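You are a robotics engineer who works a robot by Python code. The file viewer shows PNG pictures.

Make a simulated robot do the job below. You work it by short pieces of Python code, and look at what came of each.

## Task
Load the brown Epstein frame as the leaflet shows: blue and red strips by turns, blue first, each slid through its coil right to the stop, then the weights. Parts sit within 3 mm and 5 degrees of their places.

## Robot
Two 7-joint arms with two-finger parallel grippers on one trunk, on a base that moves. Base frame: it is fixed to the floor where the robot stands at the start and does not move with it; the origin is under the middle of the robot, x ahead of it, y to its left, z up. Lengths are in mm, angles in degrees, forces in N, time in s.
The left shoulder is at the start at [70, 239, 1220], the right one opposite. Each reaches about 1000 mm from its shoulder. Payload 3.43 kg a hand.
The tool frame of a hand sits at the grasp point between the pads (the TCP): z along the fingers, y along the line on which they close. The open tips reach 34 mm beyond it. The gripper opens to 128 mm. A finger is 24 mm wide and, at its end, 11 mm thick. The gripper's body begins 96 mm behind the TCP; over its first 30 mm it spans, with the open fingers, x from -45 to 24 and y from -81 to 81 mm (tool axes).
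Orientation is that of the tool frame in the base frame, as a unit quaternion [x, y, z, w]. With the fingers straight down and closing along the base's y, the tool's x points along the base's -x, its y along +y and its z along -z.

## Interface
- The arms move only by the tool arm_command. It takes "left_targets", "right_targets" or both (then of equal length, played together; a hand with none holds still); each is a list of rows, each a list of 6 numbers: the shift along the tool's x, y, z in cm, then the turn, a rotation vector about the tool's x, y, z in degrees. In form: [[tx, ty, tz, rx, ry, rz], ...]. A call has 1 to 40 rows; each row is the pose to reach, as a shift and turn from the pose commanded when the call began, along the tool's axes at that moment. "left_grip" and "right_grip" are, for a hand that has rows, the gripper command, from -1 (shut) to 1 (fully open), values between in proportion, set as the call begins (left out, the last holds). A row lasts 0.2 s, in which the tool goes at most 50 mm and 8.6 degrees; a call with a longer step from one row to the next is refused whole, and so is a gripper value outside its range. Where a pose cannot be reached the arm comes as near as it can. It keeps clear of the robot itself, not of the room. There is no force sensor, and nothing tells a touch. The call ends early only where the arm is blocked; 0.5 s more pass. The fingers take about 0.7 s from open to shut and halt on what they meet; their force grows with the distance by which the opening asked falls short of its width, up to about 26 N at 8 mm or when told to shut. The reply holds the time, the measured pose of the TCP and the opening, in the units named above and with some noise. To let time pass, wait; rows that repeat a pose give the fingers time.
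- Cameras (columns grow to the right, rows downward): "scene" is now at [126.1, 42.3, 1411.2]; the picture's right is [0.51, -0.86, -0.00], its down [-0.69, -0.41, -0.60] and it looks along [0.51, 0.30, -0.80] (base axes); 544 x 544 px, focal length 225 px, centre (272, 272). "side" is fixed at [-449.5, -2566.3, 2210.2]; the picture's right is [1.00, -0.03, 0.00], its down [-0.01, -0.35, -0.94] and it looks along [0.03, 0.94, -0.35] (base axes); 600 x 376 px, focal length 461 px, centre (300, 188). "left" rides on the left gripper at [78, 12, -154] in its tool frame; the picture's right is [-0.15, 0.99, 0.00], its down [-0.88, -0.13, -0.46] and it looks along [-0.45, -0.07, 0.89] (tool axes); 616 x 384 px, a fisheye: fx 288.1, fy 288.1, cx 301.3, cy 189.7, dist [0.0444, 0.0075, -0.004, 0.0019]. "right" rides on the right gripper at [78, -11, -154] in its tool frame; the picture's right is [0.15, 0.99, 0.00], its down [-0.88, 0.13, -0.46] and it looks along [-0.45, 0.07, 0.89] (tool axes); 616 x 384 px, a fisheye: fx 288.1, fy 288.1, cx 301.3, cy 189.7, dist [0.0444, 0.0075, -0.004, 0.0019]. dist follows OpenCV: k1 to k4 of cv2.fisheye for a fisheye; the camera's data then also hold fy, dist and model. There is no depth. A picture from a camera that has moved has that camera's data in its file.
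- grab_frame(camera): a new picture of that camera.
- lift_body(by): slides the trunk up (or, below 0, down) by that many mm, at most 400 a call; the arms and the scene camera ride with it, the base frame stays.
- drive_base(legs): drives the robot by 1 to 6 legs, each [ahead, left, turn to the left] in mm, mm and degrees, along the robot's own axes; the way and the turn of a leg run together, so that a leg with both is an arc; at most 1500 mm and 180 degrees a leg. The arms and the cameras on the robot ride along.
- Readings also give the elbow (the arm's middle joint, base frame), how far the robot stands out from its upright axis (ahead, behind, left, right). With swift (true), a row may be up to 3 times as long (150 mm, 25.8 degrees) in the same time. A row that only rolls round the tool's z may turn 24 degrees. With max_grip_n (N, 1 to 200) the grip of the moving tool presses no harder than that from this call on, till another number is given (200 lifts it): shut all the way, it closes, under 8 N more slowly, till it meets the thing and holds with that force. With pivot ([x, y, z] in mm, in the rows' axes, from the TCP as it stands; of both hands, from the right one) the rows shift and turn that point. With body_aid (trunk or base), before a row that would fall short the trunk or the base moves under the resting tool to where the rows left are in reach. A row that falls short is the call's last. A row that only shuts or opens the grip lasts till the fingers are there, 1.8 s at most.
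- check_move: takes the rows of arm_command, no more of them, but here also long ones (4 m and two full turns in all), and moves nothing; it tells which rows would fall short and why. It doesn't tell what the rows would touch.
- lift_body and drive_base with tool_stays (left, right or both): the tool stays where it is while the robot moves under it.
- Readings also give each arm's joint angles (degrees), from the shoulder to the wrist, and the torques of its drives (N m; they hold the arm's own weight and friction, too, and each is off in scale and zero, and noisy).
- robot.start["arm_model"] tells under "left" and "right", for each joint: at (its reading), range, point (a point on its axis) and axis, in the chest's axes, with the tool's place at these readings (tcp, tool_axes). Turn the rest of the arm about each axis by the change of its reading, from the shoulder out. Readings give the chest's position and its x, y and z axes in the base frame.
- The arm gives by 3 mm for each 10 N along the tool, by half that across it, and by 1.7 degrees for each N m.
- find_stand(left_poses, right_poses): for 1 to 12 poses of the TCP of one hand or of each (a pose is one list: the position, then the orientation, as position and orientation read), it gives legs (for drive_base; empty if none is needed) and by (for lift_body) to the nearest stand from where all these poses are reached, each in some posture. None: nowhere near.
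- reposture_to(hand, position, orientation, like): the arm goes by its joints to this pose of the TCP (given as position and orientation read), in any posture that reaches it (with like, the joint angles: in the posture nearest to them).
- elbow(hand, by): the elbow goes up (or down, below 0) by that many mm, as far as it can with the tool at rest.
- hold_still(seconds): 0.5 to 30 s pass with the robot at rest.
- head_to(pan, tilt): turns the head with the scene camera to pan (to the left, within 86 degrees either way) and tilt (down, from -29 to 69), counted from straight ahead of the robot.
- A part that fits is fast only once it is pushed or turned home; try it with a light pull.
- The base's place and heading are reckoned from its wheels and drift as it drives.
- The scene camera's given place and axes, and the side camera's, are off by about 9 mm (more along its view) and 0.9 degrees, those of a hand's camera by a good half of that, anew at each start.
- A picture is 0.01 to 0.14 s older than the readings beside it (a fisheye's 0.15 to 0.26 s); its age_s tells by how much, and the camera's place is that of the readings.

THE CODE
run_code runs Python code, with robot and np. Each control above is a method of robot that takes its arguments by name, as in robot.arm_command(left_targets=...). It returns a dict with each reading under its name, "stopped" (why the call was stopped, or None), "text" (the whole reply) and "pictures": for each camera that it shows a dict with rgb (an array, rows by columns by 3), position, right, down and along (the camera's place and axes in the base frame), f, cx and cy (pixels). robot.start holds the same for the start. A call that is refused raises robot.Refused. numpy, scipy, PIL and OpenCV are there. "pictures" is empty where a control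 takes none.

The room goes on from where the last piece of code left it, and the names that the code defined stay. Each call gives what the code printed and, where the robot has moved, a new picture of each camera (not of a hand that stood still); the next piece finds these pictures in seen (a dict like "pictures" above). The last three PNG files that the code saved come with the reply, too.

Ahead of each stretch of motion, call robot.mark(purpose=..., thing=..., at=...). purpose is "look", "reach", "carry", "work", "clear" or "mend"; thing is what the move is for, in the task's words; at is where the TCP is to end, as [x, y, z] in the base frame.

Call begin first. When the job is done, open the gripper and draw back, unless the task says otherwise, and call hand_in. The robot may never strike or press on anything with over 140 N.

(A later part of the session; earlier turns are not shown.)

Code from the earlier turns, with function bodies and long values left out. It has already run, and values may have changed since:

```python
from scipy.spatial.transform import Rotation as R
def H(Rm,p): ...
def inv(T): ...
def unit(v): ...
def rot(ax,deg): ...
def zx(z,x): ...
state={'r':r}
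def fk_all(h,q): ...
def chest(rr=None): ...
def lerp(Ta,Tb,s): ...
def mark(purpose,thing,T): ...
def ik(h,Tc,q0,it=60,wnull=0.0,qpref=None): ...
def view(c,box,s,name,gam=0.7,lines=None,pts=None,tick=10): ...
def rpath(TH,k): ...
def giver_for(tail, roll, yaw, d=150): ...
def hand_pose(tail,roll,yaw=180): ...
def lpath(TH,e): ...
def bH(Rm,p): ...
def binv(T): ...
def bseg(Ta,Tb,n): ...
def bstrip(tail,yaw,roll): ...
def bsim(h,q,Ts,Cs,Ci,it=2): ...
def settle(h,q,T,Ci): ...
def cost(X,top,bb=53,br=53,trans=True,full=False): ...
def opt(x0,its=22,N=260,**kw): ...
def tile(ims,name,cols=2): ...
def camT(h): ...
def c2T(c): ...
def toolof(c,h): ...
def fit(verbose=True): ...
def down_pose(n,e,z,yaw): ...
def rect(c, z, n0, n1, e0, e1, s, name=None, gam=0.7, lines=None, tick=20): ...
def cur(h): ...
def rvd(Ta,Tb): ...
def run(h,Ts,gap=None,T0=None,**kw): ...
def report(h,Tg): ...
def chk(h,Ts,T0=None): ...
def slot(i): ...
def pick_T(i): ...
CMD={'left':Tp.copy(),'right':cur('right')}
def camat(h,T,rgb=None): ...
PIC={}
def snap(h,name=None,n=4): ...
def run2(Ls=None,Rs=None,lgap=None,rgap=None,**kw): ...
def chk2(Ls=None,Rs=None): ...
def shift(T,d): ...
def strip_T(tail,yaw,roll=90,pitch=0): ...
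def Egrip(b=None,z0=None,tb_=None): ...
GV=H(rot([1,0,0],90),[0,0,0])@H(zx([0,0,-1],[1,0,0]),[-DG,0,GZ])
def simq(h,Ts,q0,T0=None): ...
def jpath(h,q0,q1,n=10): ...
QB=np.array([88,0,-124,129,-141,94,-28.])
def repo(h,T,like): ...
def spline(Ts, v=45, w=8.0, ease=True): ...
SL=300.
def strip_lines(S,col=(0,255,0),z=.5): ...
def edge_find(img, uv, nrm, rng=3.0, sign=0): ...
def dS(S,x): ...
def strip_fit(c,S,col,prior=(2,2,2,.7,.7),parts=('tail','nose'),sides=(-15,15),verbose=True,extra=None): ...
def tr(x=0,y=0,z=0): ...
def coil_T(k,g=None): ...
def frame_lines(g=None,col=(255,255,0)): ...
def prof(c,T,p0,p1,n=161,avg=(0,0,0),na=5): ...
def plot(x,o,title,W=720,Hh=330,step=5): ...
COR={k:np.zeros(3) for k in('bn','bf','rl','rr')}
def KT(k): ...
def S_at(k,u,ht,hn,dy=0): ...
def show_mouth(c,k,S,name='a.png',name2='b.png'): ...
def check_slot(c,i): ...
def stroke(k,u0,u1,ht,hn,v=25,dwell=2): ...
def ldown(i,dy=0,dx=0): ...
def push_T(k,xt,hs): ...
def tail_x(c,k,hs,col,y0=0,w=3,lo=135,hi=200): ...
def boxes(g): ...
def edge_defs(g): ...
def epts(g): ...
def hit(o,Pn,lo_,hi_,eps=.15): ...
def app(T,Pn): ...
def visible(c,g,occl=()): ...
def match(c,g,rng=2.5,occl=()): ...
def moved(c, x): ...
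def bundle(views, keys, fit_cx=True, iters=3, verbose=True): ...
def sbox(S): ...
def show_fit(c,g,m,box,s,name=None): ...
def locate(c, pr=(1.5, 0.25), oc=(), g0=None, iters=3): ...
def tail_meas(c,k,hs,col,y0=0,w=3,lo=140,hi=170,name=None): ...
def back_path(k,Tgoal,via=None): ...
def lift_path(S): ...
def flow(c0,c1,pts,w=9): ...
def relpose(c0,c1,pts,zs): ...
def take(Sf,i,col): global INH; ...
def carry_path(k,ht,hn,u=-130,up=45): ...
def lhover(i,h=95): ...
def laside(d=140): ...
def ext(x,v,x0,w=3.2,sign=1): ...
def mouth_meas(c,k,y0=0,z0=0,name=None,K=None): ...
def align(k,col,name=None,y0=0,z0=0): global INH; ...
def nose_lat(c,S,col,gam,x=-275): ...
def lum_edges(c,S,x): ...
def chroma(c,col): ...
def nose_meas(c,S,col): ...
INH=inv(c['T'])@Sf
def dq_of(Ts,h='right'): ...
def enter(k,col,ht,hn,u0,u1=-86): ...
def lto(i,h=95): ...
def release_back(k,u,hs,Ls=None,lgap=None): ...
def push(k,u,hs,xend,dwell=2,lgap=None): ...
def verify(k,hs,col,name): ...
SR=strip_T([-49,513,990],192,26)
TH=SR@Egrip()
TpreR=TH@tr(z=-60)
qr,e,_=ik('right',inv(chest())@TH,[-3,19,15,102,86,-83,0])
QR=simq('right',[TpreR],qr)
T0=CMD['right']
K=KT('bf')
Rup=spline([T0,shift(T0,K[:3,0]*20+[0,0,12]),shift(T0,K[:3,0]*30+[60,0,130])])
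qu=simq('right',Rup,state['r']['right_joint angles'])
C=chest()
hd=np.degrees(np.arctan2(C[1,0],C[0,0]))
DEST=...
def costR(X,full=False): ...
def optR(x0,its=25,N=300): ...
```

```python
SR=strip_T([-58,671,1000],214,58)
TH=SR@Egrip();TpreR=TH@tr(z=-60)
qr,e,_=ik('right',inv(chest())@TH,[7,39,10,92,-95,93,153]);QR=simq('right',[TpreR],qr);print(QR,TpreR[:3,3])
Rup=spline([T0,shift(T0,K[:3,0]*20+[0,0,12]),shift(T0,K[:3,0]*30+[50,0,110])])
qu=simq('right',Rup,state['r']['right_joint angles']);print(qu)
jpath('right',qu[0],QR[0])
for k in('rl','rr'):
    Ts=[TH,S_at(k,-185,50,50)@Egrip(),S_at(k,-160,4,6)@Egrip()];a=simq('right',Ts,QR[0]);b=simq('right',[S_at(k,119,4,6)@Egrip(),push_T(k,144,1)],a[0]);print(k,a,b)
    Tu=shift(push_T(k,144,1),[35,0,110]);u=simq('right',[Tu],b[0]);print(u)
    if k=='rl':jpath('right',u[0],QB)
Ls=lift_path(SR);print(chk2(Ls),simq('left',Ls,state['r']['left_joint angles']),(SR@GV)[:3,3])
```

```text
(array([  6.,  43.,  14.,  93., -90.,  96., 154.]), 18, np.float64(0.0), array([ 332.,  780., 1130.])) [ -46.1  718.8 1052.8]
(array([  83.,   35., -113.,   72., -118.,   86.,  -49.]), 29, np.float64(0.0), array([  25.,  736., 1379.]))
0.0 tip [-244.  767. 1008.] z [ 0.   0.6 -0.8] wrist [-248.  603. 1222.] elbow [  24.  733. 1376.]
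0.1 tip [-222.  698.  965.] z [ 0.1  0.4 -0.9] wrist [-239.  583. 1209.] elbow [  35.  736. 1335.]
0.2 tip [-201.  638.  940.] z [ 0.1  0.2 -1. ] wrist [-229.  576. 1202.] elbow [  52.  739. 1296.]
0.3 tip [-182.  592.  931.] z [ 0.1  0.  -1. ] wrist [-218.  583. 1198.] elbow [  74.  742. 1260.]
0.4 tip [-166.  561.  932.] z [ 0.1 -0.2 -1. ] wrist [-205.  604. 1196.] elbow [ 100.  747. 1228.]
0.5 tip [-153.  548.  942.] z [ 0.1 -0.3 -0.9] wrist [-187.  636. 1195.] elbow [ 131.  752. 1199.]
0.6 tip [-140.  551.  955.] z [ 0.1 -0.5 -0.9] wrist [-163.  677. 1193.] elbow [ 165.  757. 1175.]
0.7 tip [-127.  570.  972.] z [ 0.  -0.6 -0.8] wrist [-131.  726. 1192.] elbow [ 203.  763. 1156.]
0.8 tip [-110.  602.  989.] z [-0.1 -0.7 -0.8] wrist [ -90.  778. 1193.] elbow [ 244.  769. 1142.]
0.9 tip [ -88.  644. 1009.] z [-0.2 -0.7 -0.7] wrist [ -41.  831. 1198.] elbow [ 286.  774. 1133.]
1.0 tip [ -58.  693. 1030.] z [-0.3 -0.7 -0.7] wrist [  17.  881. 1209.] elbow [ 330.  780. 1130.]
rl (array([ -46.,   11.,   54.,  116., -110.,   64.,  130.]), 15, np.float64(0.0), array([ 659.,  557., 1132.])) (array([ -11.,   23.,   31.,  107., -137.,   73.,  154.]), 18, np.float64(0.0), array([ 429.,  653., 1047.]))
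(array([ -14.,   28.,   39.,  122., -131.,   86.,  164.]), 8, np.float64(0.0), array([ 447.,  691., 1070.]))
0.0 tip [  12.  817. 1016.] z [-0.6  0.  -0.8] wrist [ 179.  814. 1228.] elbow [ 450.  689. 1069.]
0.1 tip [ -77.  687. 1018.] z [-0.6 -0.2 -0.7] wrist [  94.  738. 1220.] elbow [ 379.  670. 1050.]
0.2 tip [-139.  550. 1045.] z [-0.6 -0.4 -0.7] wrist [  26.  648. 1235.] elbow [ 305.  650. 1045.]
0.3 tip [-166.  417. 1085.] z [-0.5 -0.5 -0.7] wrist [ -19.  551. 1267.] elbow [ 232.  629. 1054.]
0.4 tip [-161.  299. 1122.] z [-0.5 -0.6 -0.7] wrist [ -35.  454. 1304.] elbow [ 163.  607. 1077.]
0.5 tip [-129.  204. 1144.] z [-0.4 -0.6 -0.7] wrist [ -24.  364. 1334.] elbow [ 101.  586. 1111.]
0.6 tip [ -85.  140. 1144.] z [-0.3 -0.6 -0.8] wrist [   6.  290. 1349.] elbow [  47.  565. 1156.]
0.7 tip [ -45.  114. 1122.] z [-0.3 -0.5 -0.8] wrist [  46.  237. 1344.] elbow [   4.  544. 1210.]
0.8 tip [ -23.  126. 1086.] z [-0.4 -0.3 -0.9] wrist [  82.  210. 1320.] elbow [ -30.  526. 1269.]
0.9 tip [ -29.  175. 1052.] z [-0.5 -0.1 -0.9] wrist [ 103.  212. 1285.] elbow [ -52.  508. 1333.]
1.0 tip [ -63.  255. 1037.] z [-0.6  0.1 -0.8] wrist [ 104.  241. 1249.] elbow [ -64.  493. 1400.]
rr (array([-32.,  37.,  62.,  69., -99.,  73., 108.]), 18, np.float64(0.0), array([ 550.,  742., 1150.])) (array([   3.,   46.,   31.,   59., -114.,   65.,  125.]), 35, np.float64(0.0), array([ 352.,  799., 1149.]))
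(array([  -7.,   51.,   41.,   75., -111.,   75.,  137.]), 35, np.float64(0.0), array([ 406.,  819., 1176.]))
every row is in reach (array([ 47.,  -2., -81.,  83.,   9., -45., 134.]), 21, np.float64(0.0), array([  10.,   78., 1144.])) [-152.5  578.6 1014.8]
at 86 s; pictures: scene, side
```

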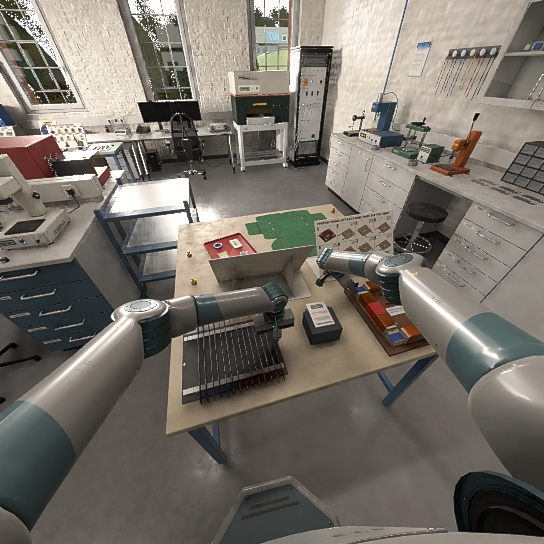

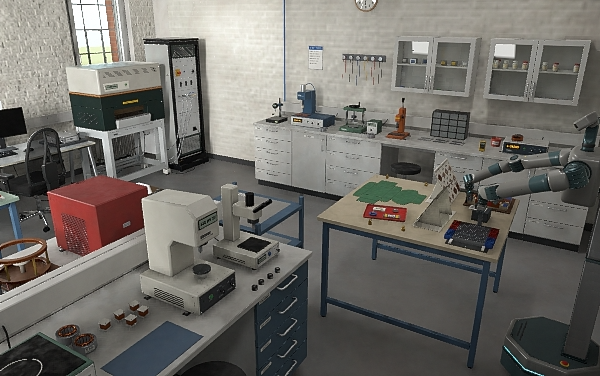

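```python
def rollpath(Ta,Tb,sgn,via=None,w=8.3,v=45):
    # swing the tool's z the short way, roll about it in the sense sgn
    za,zb=Ta[:3,2],Tb[:3,2];ax=np.cross(za,zb);sw=unit(ax)*np.arctan2(np.linalg.norm(ax),za@zb)
    D=(R.from_rotvec(sw).as_matrix()@Ta[:3,:3]).T@Tb[:3,:3];ro=np.degrees(np.arctan2(D[1,0],D[0,0]))
    if ro*sgn<0:ro+=360*sgn
    ps=[Ta[:3,3]]+(via or [])+[Tb[:3,3]];d=np.r_[0,np.cumsum([np.linalg.norm(np.array(b)-a) for a,b in zip(ps[:-1],ps[1:])])];d/=d[-1];ps=np.array(ps)
    out=[H(R.from_rotvec(sw*s).as_matrix()@Ta[:3,:3]@rot([0,0,1],ro*s),[np.interp(s,d,ps[:,j]) for j in range(3)]) for s in np.linspace(0,1,13)]
    return out,ro
Pth,ro=rollpath(Rup[-1],TpreR,1);print(ro)
a=simq('right',Pth,qu[0]);print(a)
for k in('rl','rr'):
    b=simq('right',[TH,S_at(k,-185,50,50)@Egrip(),S_at(k,-160,4,6)@Egrip()],a[0]);print(k,b,simq('right',[S_at(k,119,4,6)@Egrip(),push_T(k,144,1)],b[0]))
def jinfo(h,q0,q1):
    C=chest();Ts=[C@fk_all(h,np.array(q0)*(1-s)+np.array(q1)*s)[0] for s in np.linspace(0,1,21)];p=np.array([T[:3,3] for T in Ts])
    d=unit(p[-1]-p[0]);dev=np.linalg.norm(np.cross(p-p[0],d),axis=1).max();tip=np.array([T[:3,3]+34*T[:3,2] for T in Ts])
    return 'dev %.0f sink %.0f lowest tip %s leftmost %s'%(dev,min(p[0,2],p[-1,2])-p[:,2].min(),tip[np.argmin(tip[:,2])].round(),tip[np.argmin(tip[:,1])].round())
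for d in([50,0,110],[100,0,170],[150,40,170],[150,80,200],[200,60,150]):
    u=simq('right',[shift(T0,K[:3,0]*30+d)],state['r']['right_joint angles'])
    for zz in(60,130):print(d,zz,u[0],jinfo('right',u[0],simq('right',[TH@tr(z=-zz)],qr)[0]))
```

```text
253.5799018642757
(array([ 54.,  80., -83.,  93., -41.,  49., 132.]), 29, np.float64(0.0), array([ 316.,  900., 1372.]))
rl (array([ 109.,  144., -147.,  116.,   74.,  -24.,  -31.]), 0, np.float64(0.0), array([ 698.,  712., 1299.])) (array([ 162.,  147., -147.,  106.,   57.,  -70.,  -25.]), 0, np.float64(53.2), array([ 468.,  716., 1092.]))
rr (array([  58.,   93., -147.,   69.,   58.,   45.,   32.]), 0, np.float64(0.0), array([ 422.,  903., 1411.])) (array([  74.,   76., -138.,   59.,   28.,   25.,   71.]), 2, np.float64(0.0), array([ 290.,  897., 1375.]))
[50, 0, 110] 60 [  83.   35. -113.   72. -118.   86.  -49.] dev 187 sink 71 lowest tip [-173.  575.  930.] leftmost [-147.  547.  948.]
[50, 0, 110] 130 [  83.   35. -113.   72. -118.   86.  -49.] dev 178 sink 62 lowest tip [-177.  610.  940.] leftmost [-146.  580.  957.]
[100, 0, 170] 60 [  90.   43. -113.   89. -118.   94.  -44.] dev 167 sink 20 lowest tip [-156.  572. 1000.] leftmost [-145.  564. 1002.]
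[100, 0, 170] 130 [  90.   43. -113.   89. -118.   94.  -44.] dev 158 sink 53 lowest tip [-154.  606. 1013.] leftmost [-143.  598. 1017.]
[150, 40, 170] 60 [  91.   52. -114.   97. -120.   93.  -44.] dev 145 sink 4 lowest tip [-146.  610. 1015.] leftmost [-135.  593. 1017.]
[150, 40, 170] 130 [  91.   52. -114.   97. -120.   93.  -44.] dev 153 sink 37 lowest tip [-141.  647. 1029.] leftmost [-129.  630. 1035.]
[150, 80, 200] 60 [  94.   55. -114.   96. -120.   93.  -50.] dev 136 sink 0 lowest tip [-141.  609. 1028.] leftmost [-135.  608. 1028.]
[150, 80, 200] 130 [  94.   55. -114.   96. -120.   93.  -50.] dev 151 sink 20 lowest tip [-145.  660. 1046.] leftmost [-130.  646. 1049.]
[200, 60, 150] 60 [  90.   58. -116.  104. -124.   92.  -41.] dev 115 sink 4 lowest tip [-131.  634. 1015.] leftmost [-122.  609. 1020.]
[200, 60, 150] 130 [  90.   58. -116.  104. -124.   92.  -41.] dev 144 sink 24 lowest tip [-124.  686. 1028.] leftmost [-114.  648. 1039.]
at 86 s; pictures: none, as the robot has not moved
```

```python
QRp=QR[0].copy()
def to_red(k):
    T0=CMD['right'];K=KT(k);Tp=CMD['left']
    Rup=spline([T0,shift(T0,K[:3,0]*20+[0,0,12]),shift(T0,K[:3,0]*30+[150,40,170])]);Ls=spline([Tp,shift(Tp,[0,0,100])],v=30)
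    t=chk2(Ls,Rup);assert 'short' not in t,t
    mark('reach','tail of the next red strip',SR@Egrip())
    run2(Ls,Rup);print(jinfo('right',state['r']['right_joint angles'],QRp))
    repo('right',TpreR,QRp)
    Ls=spline([CMD['left'],shift(lerp(CMD['left'],SR@GV,.5),[0,0,15]),SR@GV]);Ls+=[Ls[-1]]*2
    t=chk2(Ls);assert 'short' not in t,t
    mark('carry','red strip to the right hand',SR@GV)
    run2(Ls,rgap=48)
to_red('bf')
c=snap('right','H3');c['gap']=48
Sf=strip_fit(c,SR,'r',prior=(3,4,3,1,.7));Sf=strip_fit(c,Sf,'r');print((inv(SR)@Sf)[:3,3])
view(c,(255,125,335,250),8,'a.png',lines=strip_lines(Sf))
```

```text
left t=88.2 stopped None at [-159.6  381.1 1012.7] err [-0.7 -0.1  2.7] [0.1, -0.31, -0.16] read-cam [-0.6  0.2 -0.5] gap 0.0 q [74, 3, -95, 79, 75, -81, 82]
right t=88.2 stopped None at [-149.   793.6 1103.2] err [-2.   1.1  0.5] [0.05, -0.01, 0.06] read-cam [-0.1 -0.7  0.2] gap 12.1 q [91, 52, -114, 98, -120, 94, -44]
dev 143 sink 3 lowest tip [-140.  601. 1016.] leftmost [-132.  593. 1018.]
right t=94.1 stopped None at [ -47.9  720.2 1054.1] err [-1.8  1.3  1.3] [-0.18, 0.12, -0.2] read-cam [ 2.6 -0.5 -0.6] gap 12.1 q [4, 45, 13, 94, -88, 93, 154]
left t=96.7 stopped None at [-153.8  577.1 1016.9] err [-1.3 -1.5  2. ] [0.01, -0.08, -0.06] read-cam [-1.5  1.5 -1.8] gap 0.0 q [46, -2, -80, 84, 10, -45, 134]
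right t=96.7 stopped None at [ -47.3  719.3 1052.4] err [-1.2  0.5 -0.4] [-0.28, 0.09, -0.17] read-cam [ 0.5 -1.4  0.2] gap 48.0 q [5, 45, 12, 94, -88, 93, 154]
strip fit [-2.72, 0.97, 2.23, 0.17, -0.44] rms 0.11 tail [-2.7  1.   2.2] nose [-2.7  0.1 -0.1] str 50
strip fit [-0.06, 0.0, -0.03, 0.0, -0.0] rms 0.11 tail [-0.1  0.  -0. ] nose [-0.1 -0.  -0. ] str 50
[-2.8  1.   2.2]
at 97 s; pictures: scene, right, left, side, a.png
```

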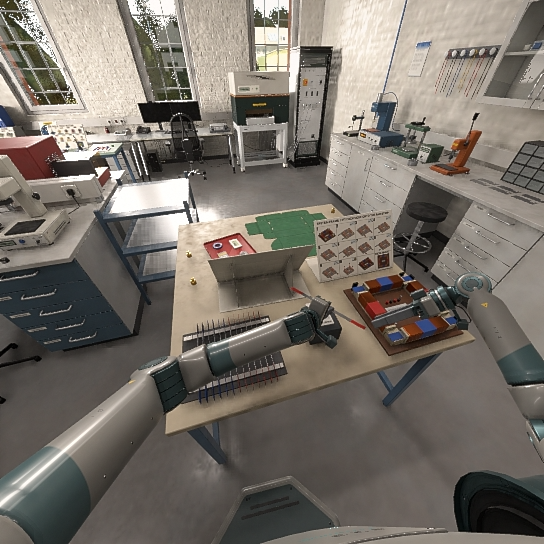

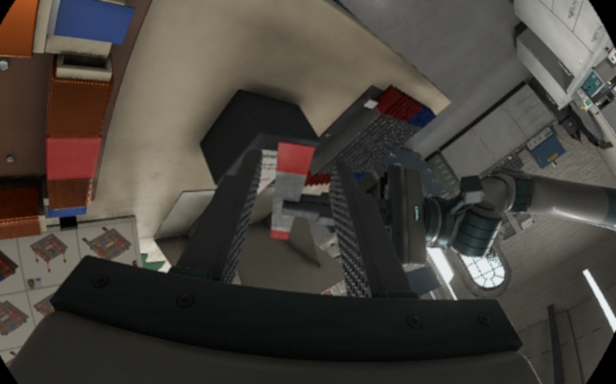

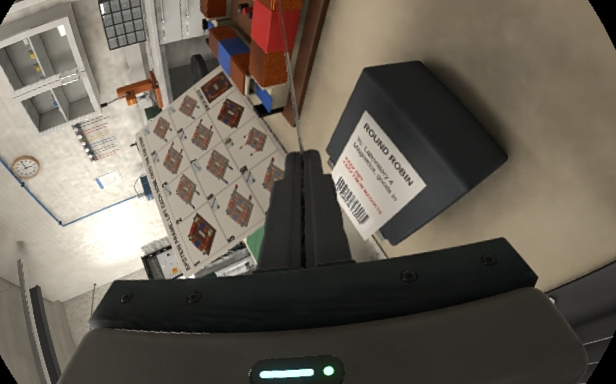

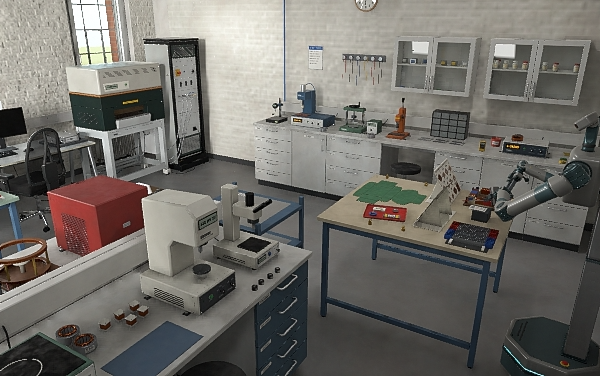

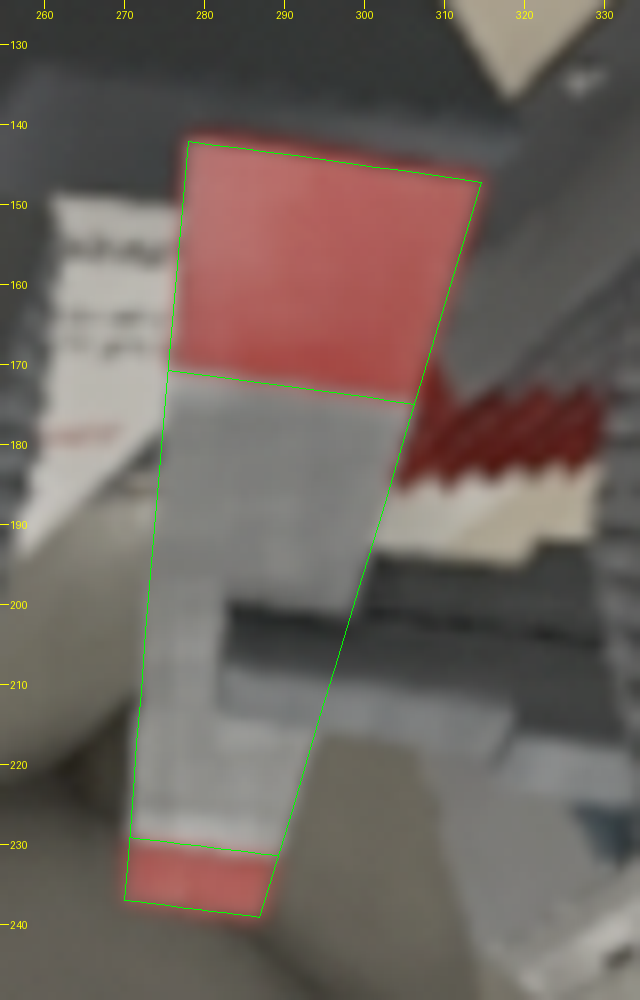

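```python
SRR=Sf.copy()
c,S=take(Sf,16,'r')
COR['rl'][:]=[-2,2.0,0];COR['rr'][:]=[-2,2.0,0]
def heights(hs): return hs+2.6,min(hs+5.,(hs+11.5)/2+.2)
def carry_path(k,ht,hn,u=-125,up=45):
    T0=CMD['right'];S=T0@INH;f=lambda u,dh=0:S_at(k,u,ht+dh,hn+dh)@inv(INH)
    Rs=spline([T0,shift(T0,S[:3,1]*30),f(u-48,up),f(u-36,3),f(u-24)]);return Rs+[f(u-13),f(u-4),f(u),f(u),f(u)]
ht,hn=heights(1)
Rs=carry_path('rl',ht,hn);L0=CMD['left'];Ls=spline([L0,L0@tr(z=-60),shift(pick_T(15),[0,0,95])])
t=chk2(Ls,Rs);print(len(Ls),len(Rs),t,ht,hn)
for T,TL in zip(Rs,Ls+[Ls[-1]]*20):S=T@INH;print(S[:3,3].round(),(S@[-SL,0,0,1])[:3].round(),'  L tip',(TL@[0,0,34,1])[:3].round())
```

```text
right t=97.9 stopped None at [ -64.9  677.2 1013.5] err [ 1.3 -0.2 -0.6] [-0.06, 0.04, -0.04] read-cam [-1.4 -0.2  0.8] gap 48.0 q [6, 41, 7, 94, -93, 90, 154]
right t=98.5 stopped None at [ -66.4  677.8 1013.7] err [-0.2  0.4 -0.3] [-0.02, 0.03, -0.01] read-cam [-0.4 -0.6  1. ] gap 29.1 q [6, 41, 7, 94, -93, 90, 154]
left t=99.1 stopped None at [-153.6  577.8 1016.5] err [-1.1 -0.8  1.6] [0.03, -0.13, 0.19] read-cam [-2.   1.1 -1.4] gap 12.1 q [46, -2, -80, 84, 10, -45, 134]
strip fit [-0.47, -0.18, 1.04, -0.34, 0.09] rms 0.15 tail [-0.5 -0.2  1. ] nose [-0.5  1.6  1.5] str 36
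11 17 every row is in reach 3.6 6.0
[-72. 686. 991.] [-321.  519.  989.]   L tip [-158.  587. 1008.]
[-39. 704. 983.] [-297.  551.  977.]   L tip [-141.  556. 1027.]
[  1. 717. 980.] [-266.  582.  970.]   L tip [-142.  534. 1019.]
[ 42. 730. 976.] [-234.  613.  965.]   L tip [-144.  512. 1011.]
[ 82. 743. 973.] [-201.  644.  960.]   L tip [-146.  490. 1004.]
[122. 756. 970.] [-167.  677.  957.]   L tip [-148.  467.  997.]
[163. 769. 967.] [-131.  709.  956.]   L tip [-150.  443.  991.]
[203. 782. 964.] [-94. 742. 955.]   L tip [-153.  420.  984.]
[244. 795. 960.] [-55. 775. 956.]   L tip [-155.  396.  979.]
[284. 809. 957.] [-16. 807. 958.]   L tip [-158.  372.  973.]
[290. 814. 925.] [-10. 819. 927.]   L tip [-159.  360.  971.]
[275. 814. 911.] [-25. 819. 914.]   L tip [-159.  360.  971.]
[264. 814. 911.] [-36. 819. 914.]   L tip [-159.  360.  971.]
[255. 814. 911.] [-45. 819. 914.]   L tip [-159.  360.  971.]
[251. 814. 911.] [-49. 819. 914.]   L tip [-159.  360.  971.]
[251. 814. 911.] [-49. 819. 914.]   L tip [-159.  360.  971.]
[251. 814. 911.] [-49. 819. 914.]   L tip [-159.  360.  971.]
at 99 s; pictures: scene, right, left, side
```

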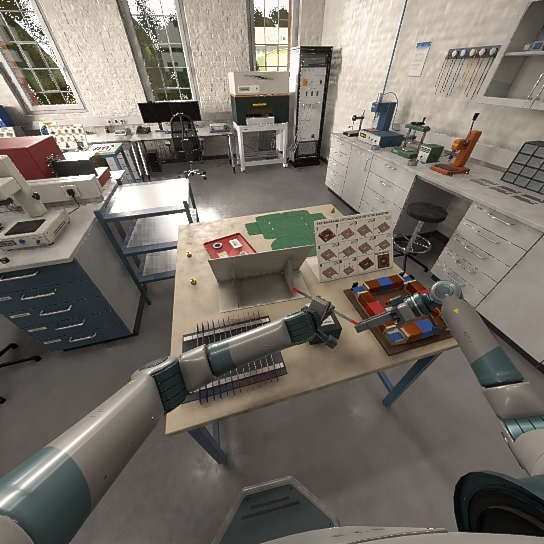

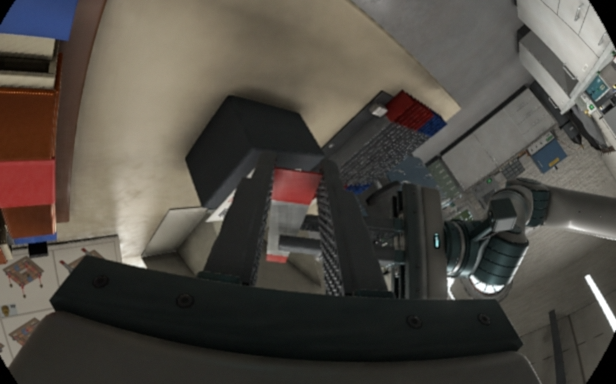

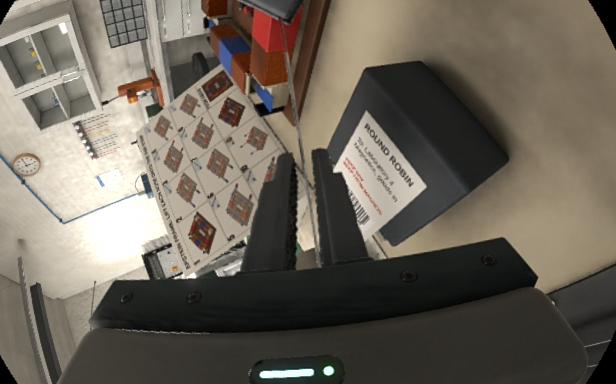

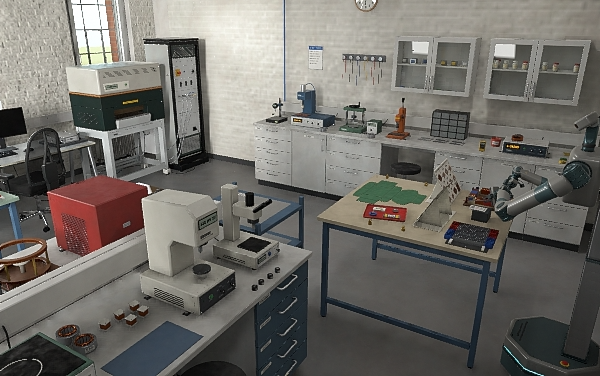

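```python
Rs=carry_path('rl',ht,hn,up=55)
t=chk2(Ls,Rs);assert 'short' not in t,t
mark('carry','red strip to the left red coil',Rs[-1])
run2(Ls+[Ls[-1]]*2,Rs)
dy,dz=align('rl','r','I11')
c=PIC['I11'];cc,xd=locate(c,oc=(sbox(c['T']@INH),));view(c,(0,140,616,330),2,'b.png',lines=frame_lines())
check_slot(snap('left'),15)
```

```text
left t=102.6 stopped None at [-158.2  360.  1006.9] err [ 1.  -0.2  1.9] [0.22, 0.33, -0.05] read-cam [-1.5 -0.6  0.7] gap 12.1 q [74, 6, -96, 82, 74, -80, 83]
right t=102.6 stopped None at [251.  813.  925.1] err [-0.  -1.4 -0.1] [-0.36, -0.29, 0.22] read-cam [ 1.  -0.7  0.9] gap 29.1 q [-45, 15, 50, 116, -113, 62, 136]
strip fit [0.2, 0.03, 0.12, 0.17, -0.1] rms 0.17 tail [0.2 0.  0.1] nose [ 0.2 -0.8 -0.4] str 29
nose centre -0.43 width 29.1
mouth rl valleys -19.4 24.1 centre 2.36 roof peak 16.4 valley 19.9
nose in coil frame [125.2  -0.8   6.1] -> off centre -3.42, underside height 4.84
locate 31 med 0.17 [0.28, -4.16, -0.33, 0.07, -0.05, -0.07]
slot 15 top edge y [0.5 0.5 0.5] expected lean -1.0 paint edge 2.2
at 103 s; pictures: scene, right, left, side, a.png, b.png
```

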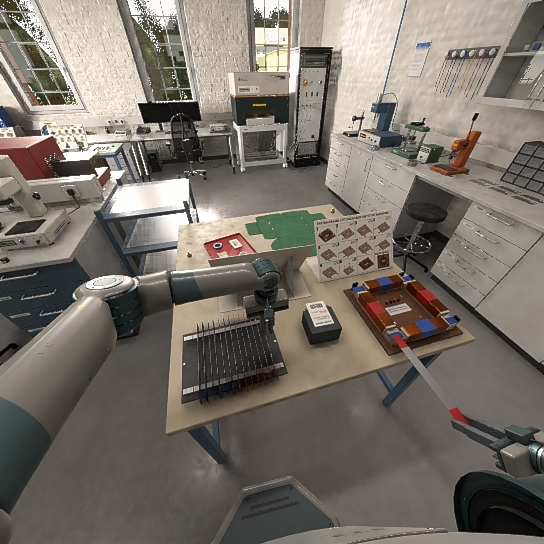

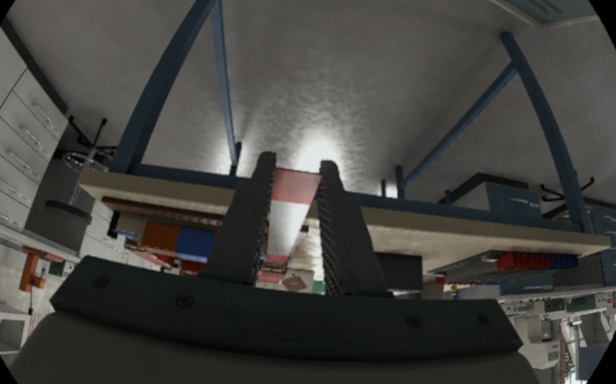

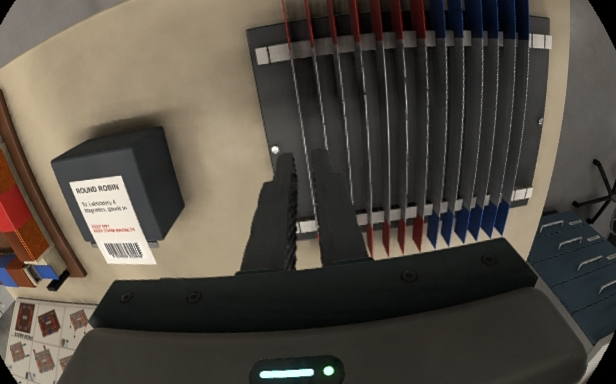

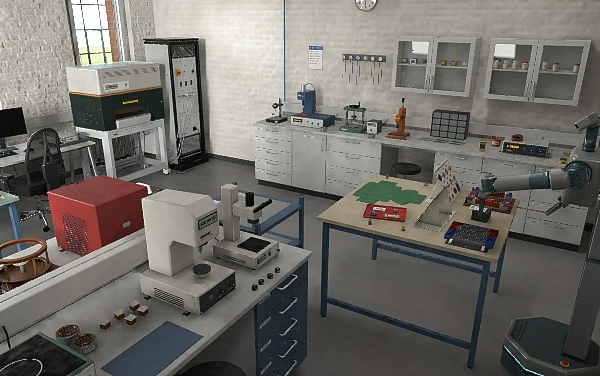

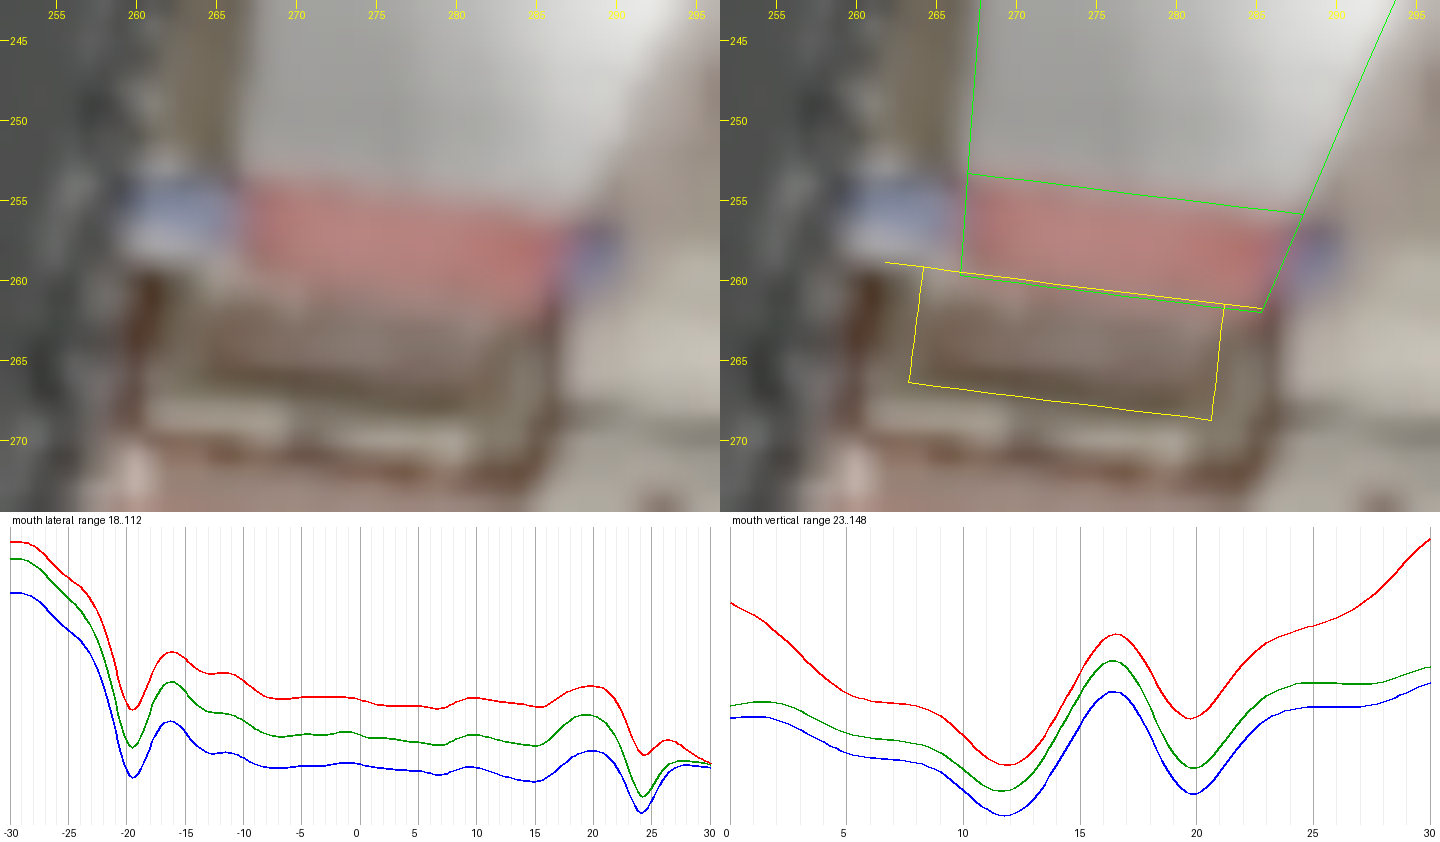

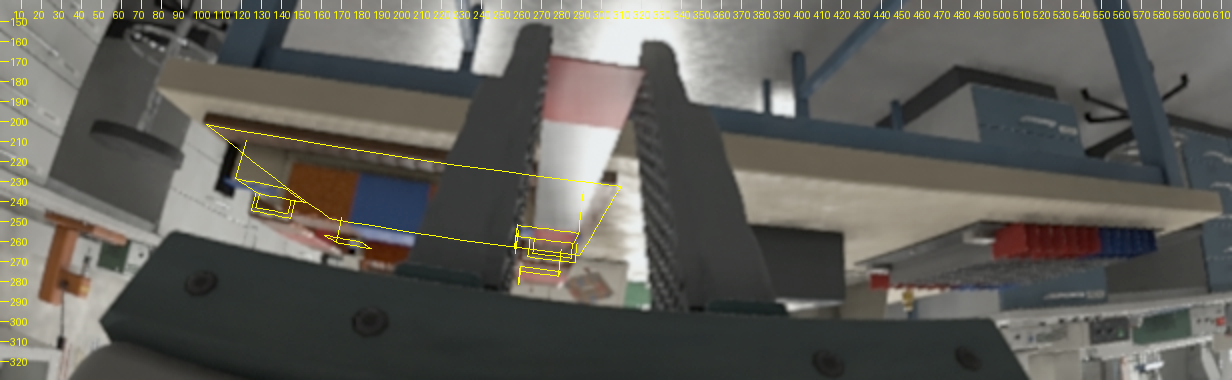

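```python
def approach(k,ht,hn,u0=-125,u1=-99):
    f=lambda u:S_at(k,u,ht,hn)@inv(INH)
    run2(Rs=[f(u0+4),f(u0+14),f(u1-3),f(u1),f(u1),f(u1)])
COR['rl'][1]+=dy-.2;COR['rl'][2]+=dz
print(dq_of([CMD['right']]+[S_at('rl',u,ht,hn)@inv(INH) for u in(-121,-111,-101)]))
mark('work','red strip into the left red coil',S_at('rl',119,ht,hn)@inv(INH))
approach('rl',ht,hn)
dy,dz=align('rl','r','I12')
```

```text
[[0.0, -0.0, -0.0, -0.0, 0.0, -0.0, -0.0], [0.49, 0.35, -0.09, -0.18, -0.27, 0.1, 0.49], [1.07, 0.5, -0.68, 0.06, -1.14, 0.33, 1.22], [1.09, 0.5, -0.7, 0.02, -1.12, 0.34, 1.17]]
right t=103.9 stopped None at [224.7 817.9 925.9] err [-0.2  0.8  0.1] [-0.22, -0.03, -0.2] read-cam [ 1.8 -1.5 -0.1] gap 29.1 q [-42, 16, 48, 116, -116, 63, 139]
strip fit [0.34, 0.04, 0.02, 0.03, 0.02] rms 0.21 tail [0.3 0.  0. ] nose [ 0.3 -0.1  0.1] str 30
nose centre 0.05 width 30.1
mouth rl valleys -24.0 20.6 centre -1.68 roof peak 14.3 valley 17.9
nose in coil frame [99.4 -0.1  6.6] -> off centre 1.60, underside height 7.43
at 104 s; pictures: scene, right, side, a.png
```

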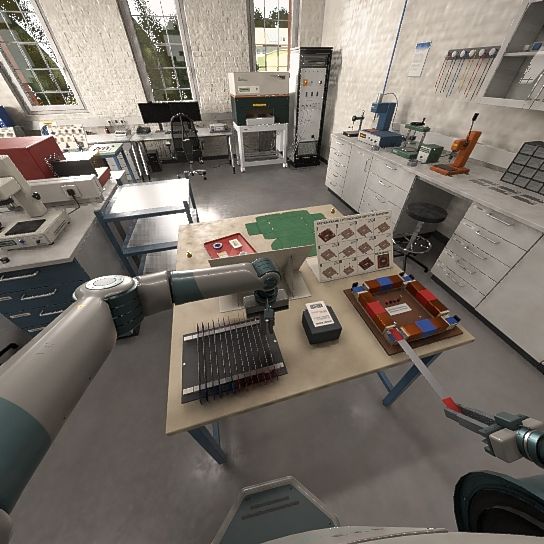

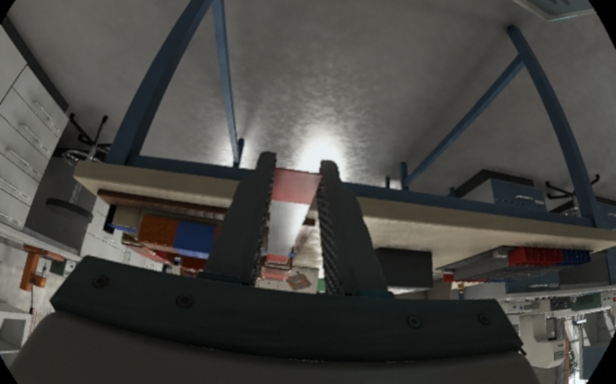

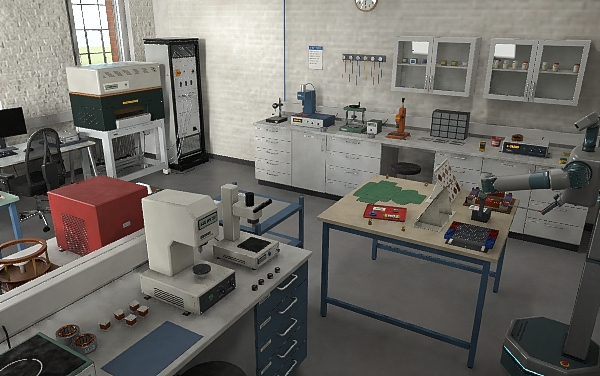

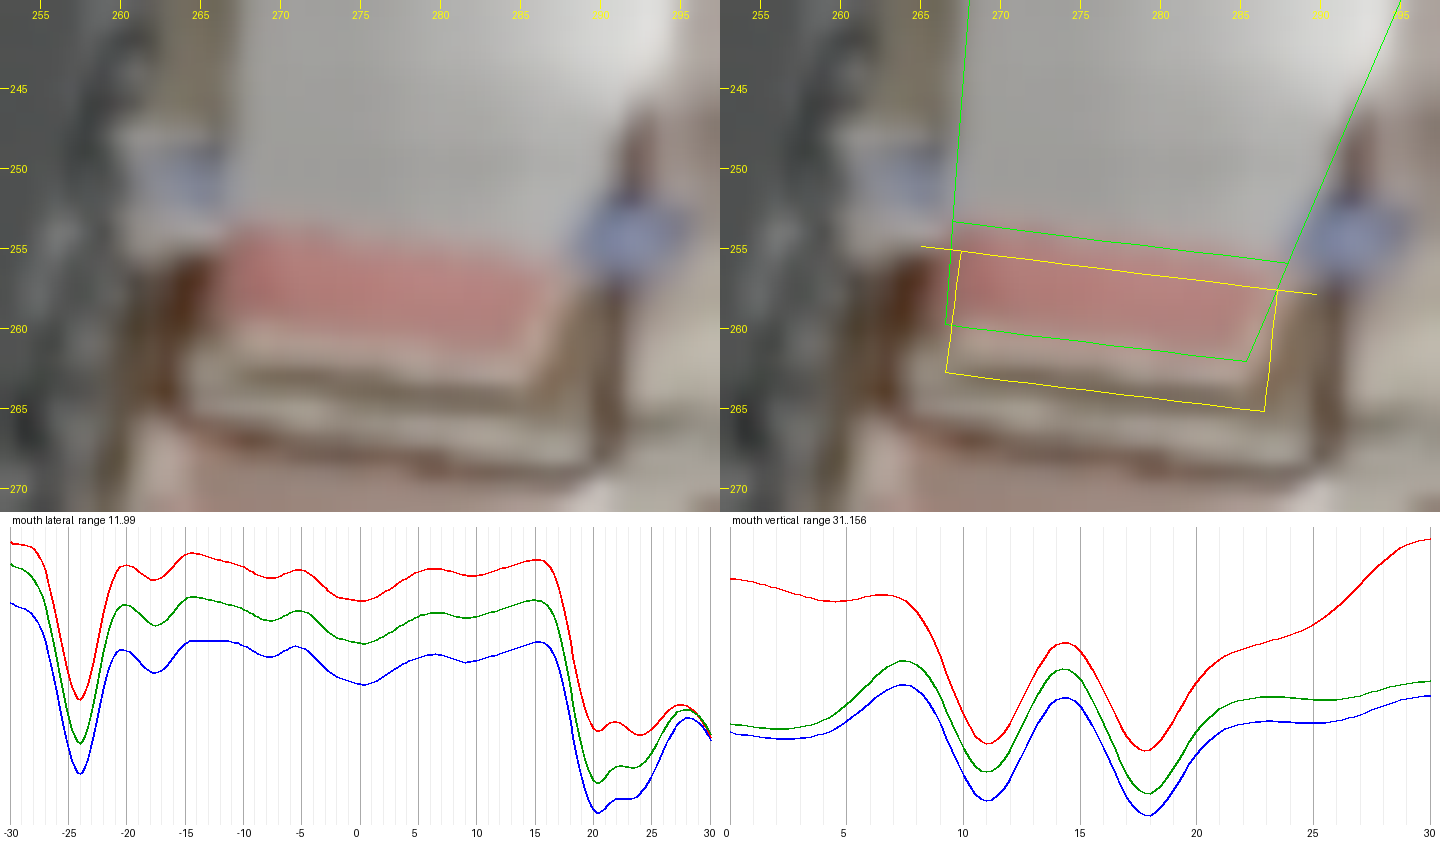

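```python
QLOG=[(state['r']['clock'],CMD['right'].copy(),np.array(state['r']['right_joint angles']),cur('right'))]
def nudge(k,dy_tail,dy_nose,du=0,dz=0,rows=4):
    K=KT(k);S=CMD['right']@INH;S2=shift(S,K[:3,1]*dy_tail-K[:3,0]*du+K[:3,2]*dz)@H(rot([0,0,1],-np.degrees((dy_nose-dy_tail)/SL)),[0,0,0])
    T=S2@inv(INH);run2(Rs=[T]*rows);QLOG.append((state['r']['clock'],T,np.array(state['r']['right_joint angles']),cur('right')))
    a,b=QLOG[-2],QLOG[-1];C=chest();Fa,Fb=C@fk_all('right',a[2])[0],C@fk_all('right',b[2])[0]
    print('cmd',np.round(b[1][:3,3]-a[1][:3,3],2).tolist(),np.round(rvd(a[1],b[1]),2).tolist(),'\nfk ',np.round(Fb[:3,3]-Fa[:3,3],2).tolist(),np.round(rvd(Fa,Fb),2).tolist(),np.round(b[2]-a[2],2).tolist(),'\ncam',np.round(b[3][:3,3]-a[3][:3,3],2).tolist(),np.round(rvd(a[3],b[3]),2).tolist())
nudge('rl',-.1,-.45,1.3)
dy,dz=align('rl','r','I13')
```

```text
right t=104.8 stopped None at [224.  816.7 924.2] err [ 0.4 -0.4 -1.6] [-0.2, -0.14, -0.15] read-cam [0.9 0.5 0.6] gap 29.1 q [-41, 16, 48, 116, -116, 63, 139]
cmd [-1.3, -0.08, 0.0] [0.0, -0.0, 0.07] 
fk  [-1.17, 0.25, -0.75] [0.06, -0.0, -0.0] [0.2, 0.0, -0.1, -0.1, -0.2, 0.0, 0.0] 
cam [-0.65, -1.29, -1.7] [0.02, -0.11, 0.12]
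strip fit [0.28, 0.0, 0.11, -0.0, -0.01] rms 0.23 tail [0.3 0.  0.1] nose [0.3 0.  0. ] str 31
nose centre 0.04 width 30.1
mouth rl valleys -24.1 19.8 centre -2.15 roof peak 15.1 valley 18.7
nose in coil frame [98.3 -0.5  6.7] -> off centre 1.64, underside height 6.69
at 105 s; pictures: scene, side, a.png
```

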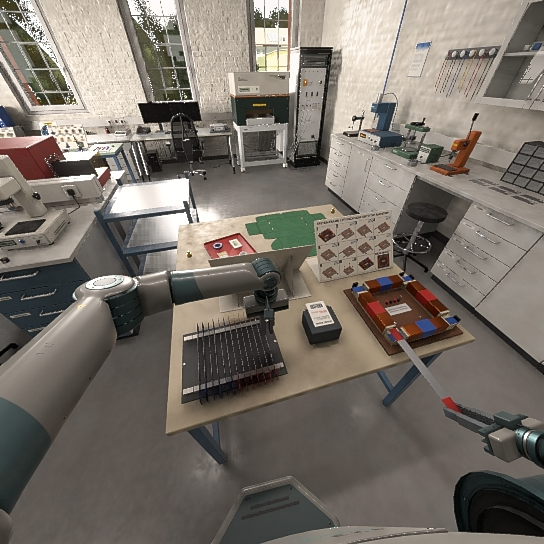

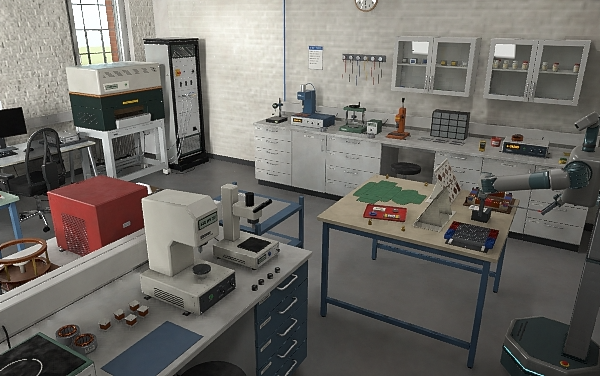

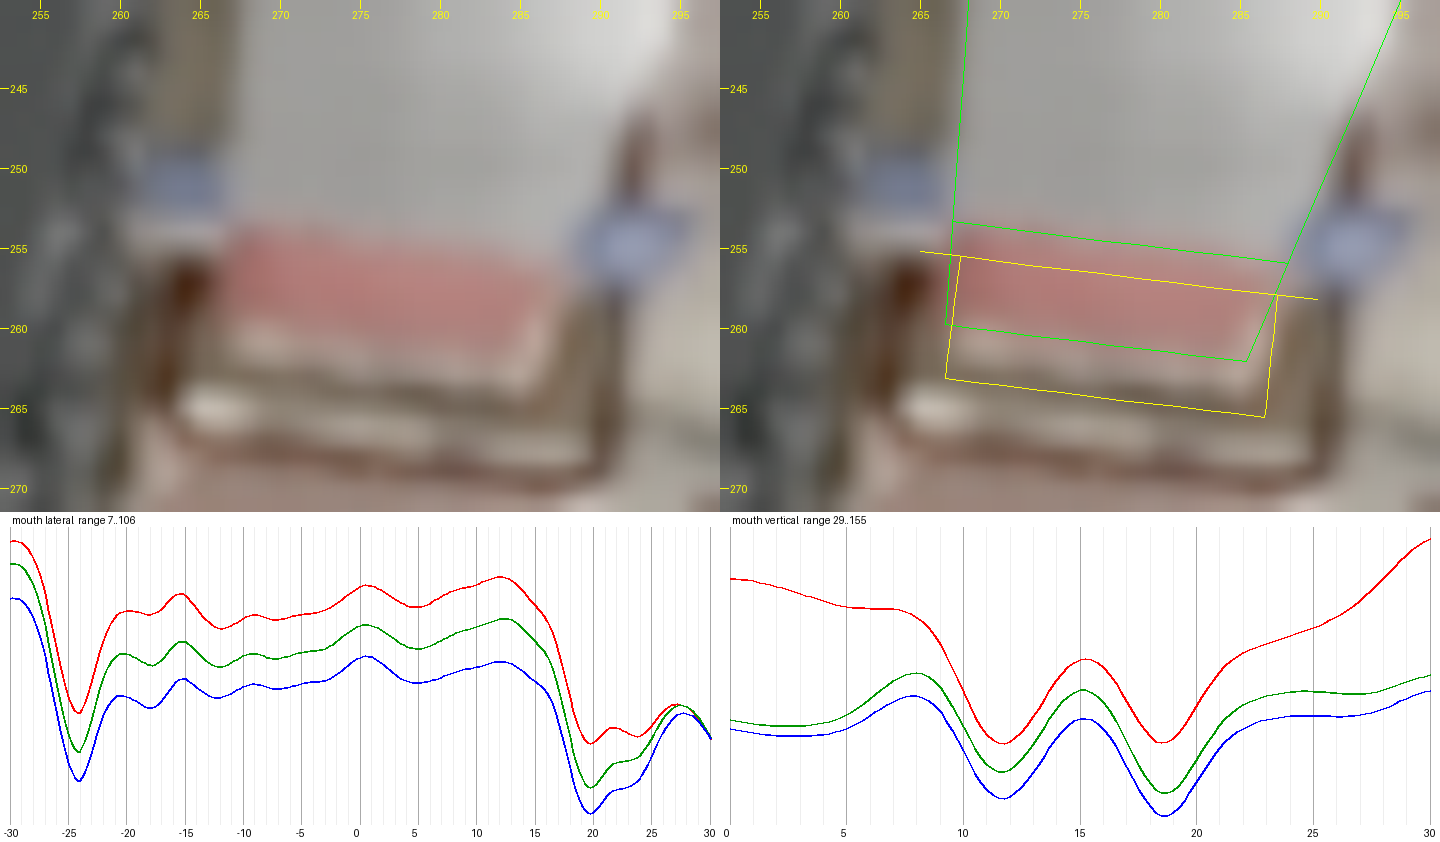

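```python
import inspect
K=KT('rl');S=CMD['right']@INH
print((inv(K)@S@[0,0,0,1])[:3],(inv(K)@S@[-SL,0,0,1])[:3],SL)
```

```text
[398.3  -0.1   4.2] [98.3 -0.5  6.7] 300.0
at 105 s; pictures: none, as the robot has not moved
```

```python
mark('carry','red strip 16 into the left coil',S_at('rl',118,ht,hn)@inv(INH))
nudge('rl',-0.8,-1.1,0)
dy,dz=align('rl','r','A16c',y0=-1.5)
print(dy,dz)
```

```text
right t=105.7 stopped None at [223.3 817.  925.2] err [-0.3  0.7 -0.6] [-0.12, -0.07, -0.2] read-cam [ 1.7 -0.3 -0.6] gap 29.1 q [-41, 16, 48, 116, -116, 63, 139]
cmd [-0.01, -0.8, 0.0] [0.0, -0.0, 0.06] 
fk  [-0.44, -0.28, 0.61] [-0.01, 0.06, -0.02] [0.0, 0.0, 0.0, 0.1, 0.0, 0.0, 0.1] 
cam [-0.74, 0.38, 1.07] [0.09, 0.07, 0.01]
strip fit [0.74, 0.02, 0.2, 0.03, -0.0] rms 0.23 tail [0.7 0.  0.2] nose [ 0.7 -0.1  0.2] str 31
nose centre 0.02 width 30.0
mouth rl valleys -25.3 18.8 centre -3.28 roof peak 14.5 valley 18.1
nose in coil frame [99.1 -1.7  6.9] -> off centre 1.55, underside height 7.48
-3.28605342046804 -1.0999546685881079
at 106 s; pictures: scene, side, a.png
```

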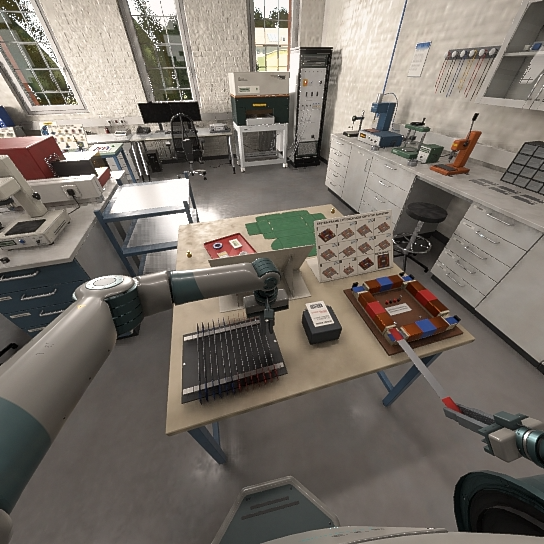

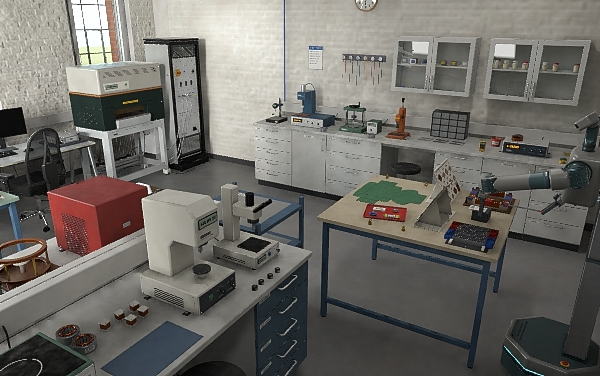

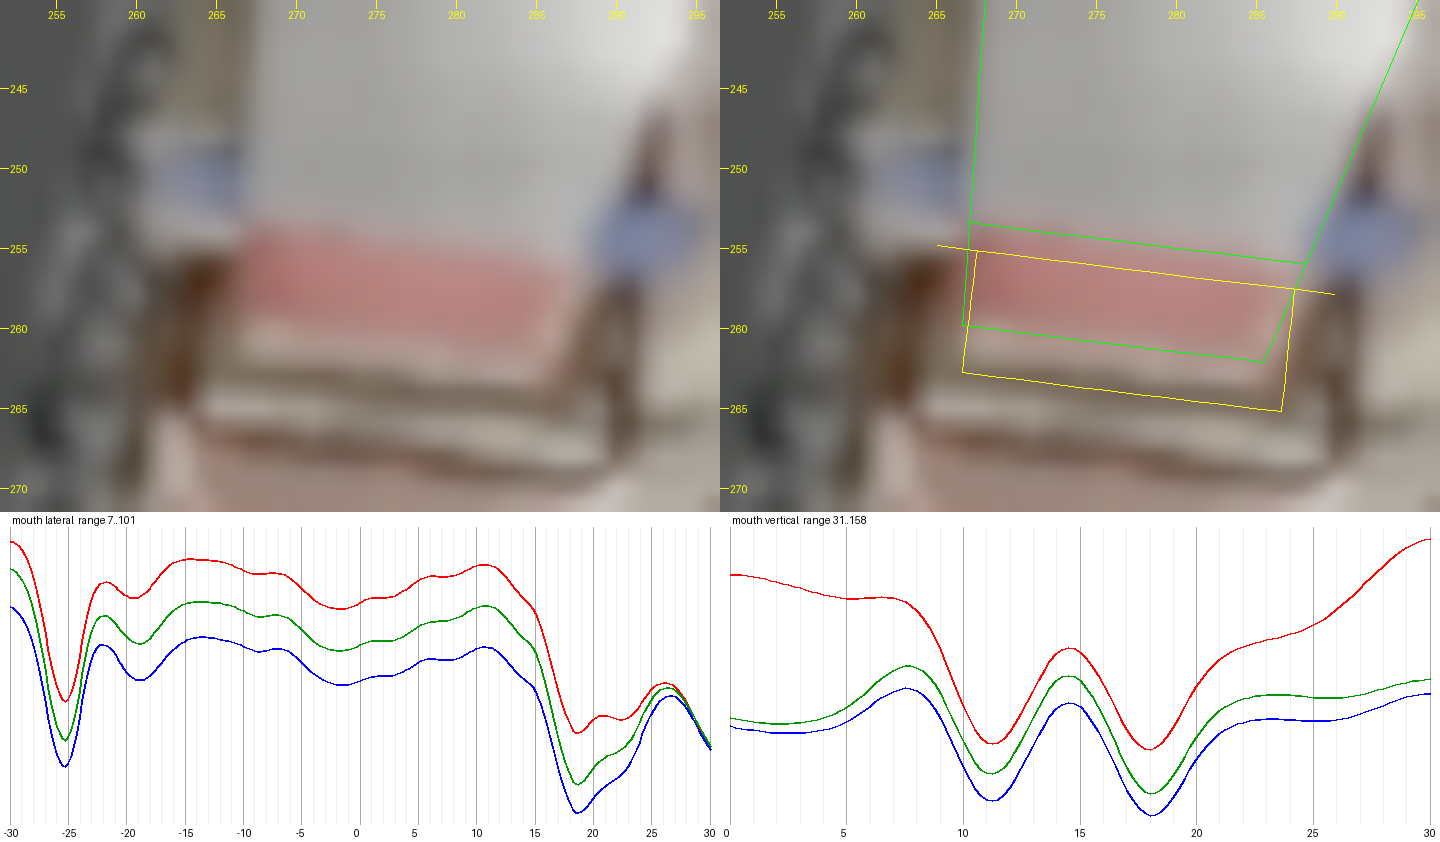

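```python
nudge('rl',-1.0,-1.2,0,-0.5)
dy,dz=align('rl','r','A16d',y0=-3)
print(dy,dz)
```

```text
right t=106.6 stopped None at [222.  815.9 925.4] err [-1.6  0.6  0.2] [-0.19, -0.14, -0.28] read-cam [ 1.7 -0.5  0.2] gap 29.1 q [-41, 16, 48, 116, -116, 63, 139]
cmd [-0.02, -1.0, -0.5] [0.0, -0.0, 0.04] 
fk  [-0.16, -1.27, -0.4] [-0.01, -0.01, 0.06] [0.0, -0.1, -0.1, 0.1, -0.1, 0.0, 0.0] 
cam [-1.29, -1.16, 0.22] [-0.07, -0.07, -0.05]
strip fit [0.16, 0.04, 0.15, 0.02, -0.05] rms 0.24 tail [0.2 0.  0.1] nose [ 0.2 -0.  -0.1] str 29
nose centre 0.18 width 29.4
mouth rl valleys -24.9 18.8 centre -3.02 roof peak 14.5 valley 18.1
nose in coil frame [99.2 -3.   6.3] -> off centre 0.12, underside height 6.86
-3.105536426025221 -1.0725962213484301
at 107 s; pictures: scene, side, a.png
```

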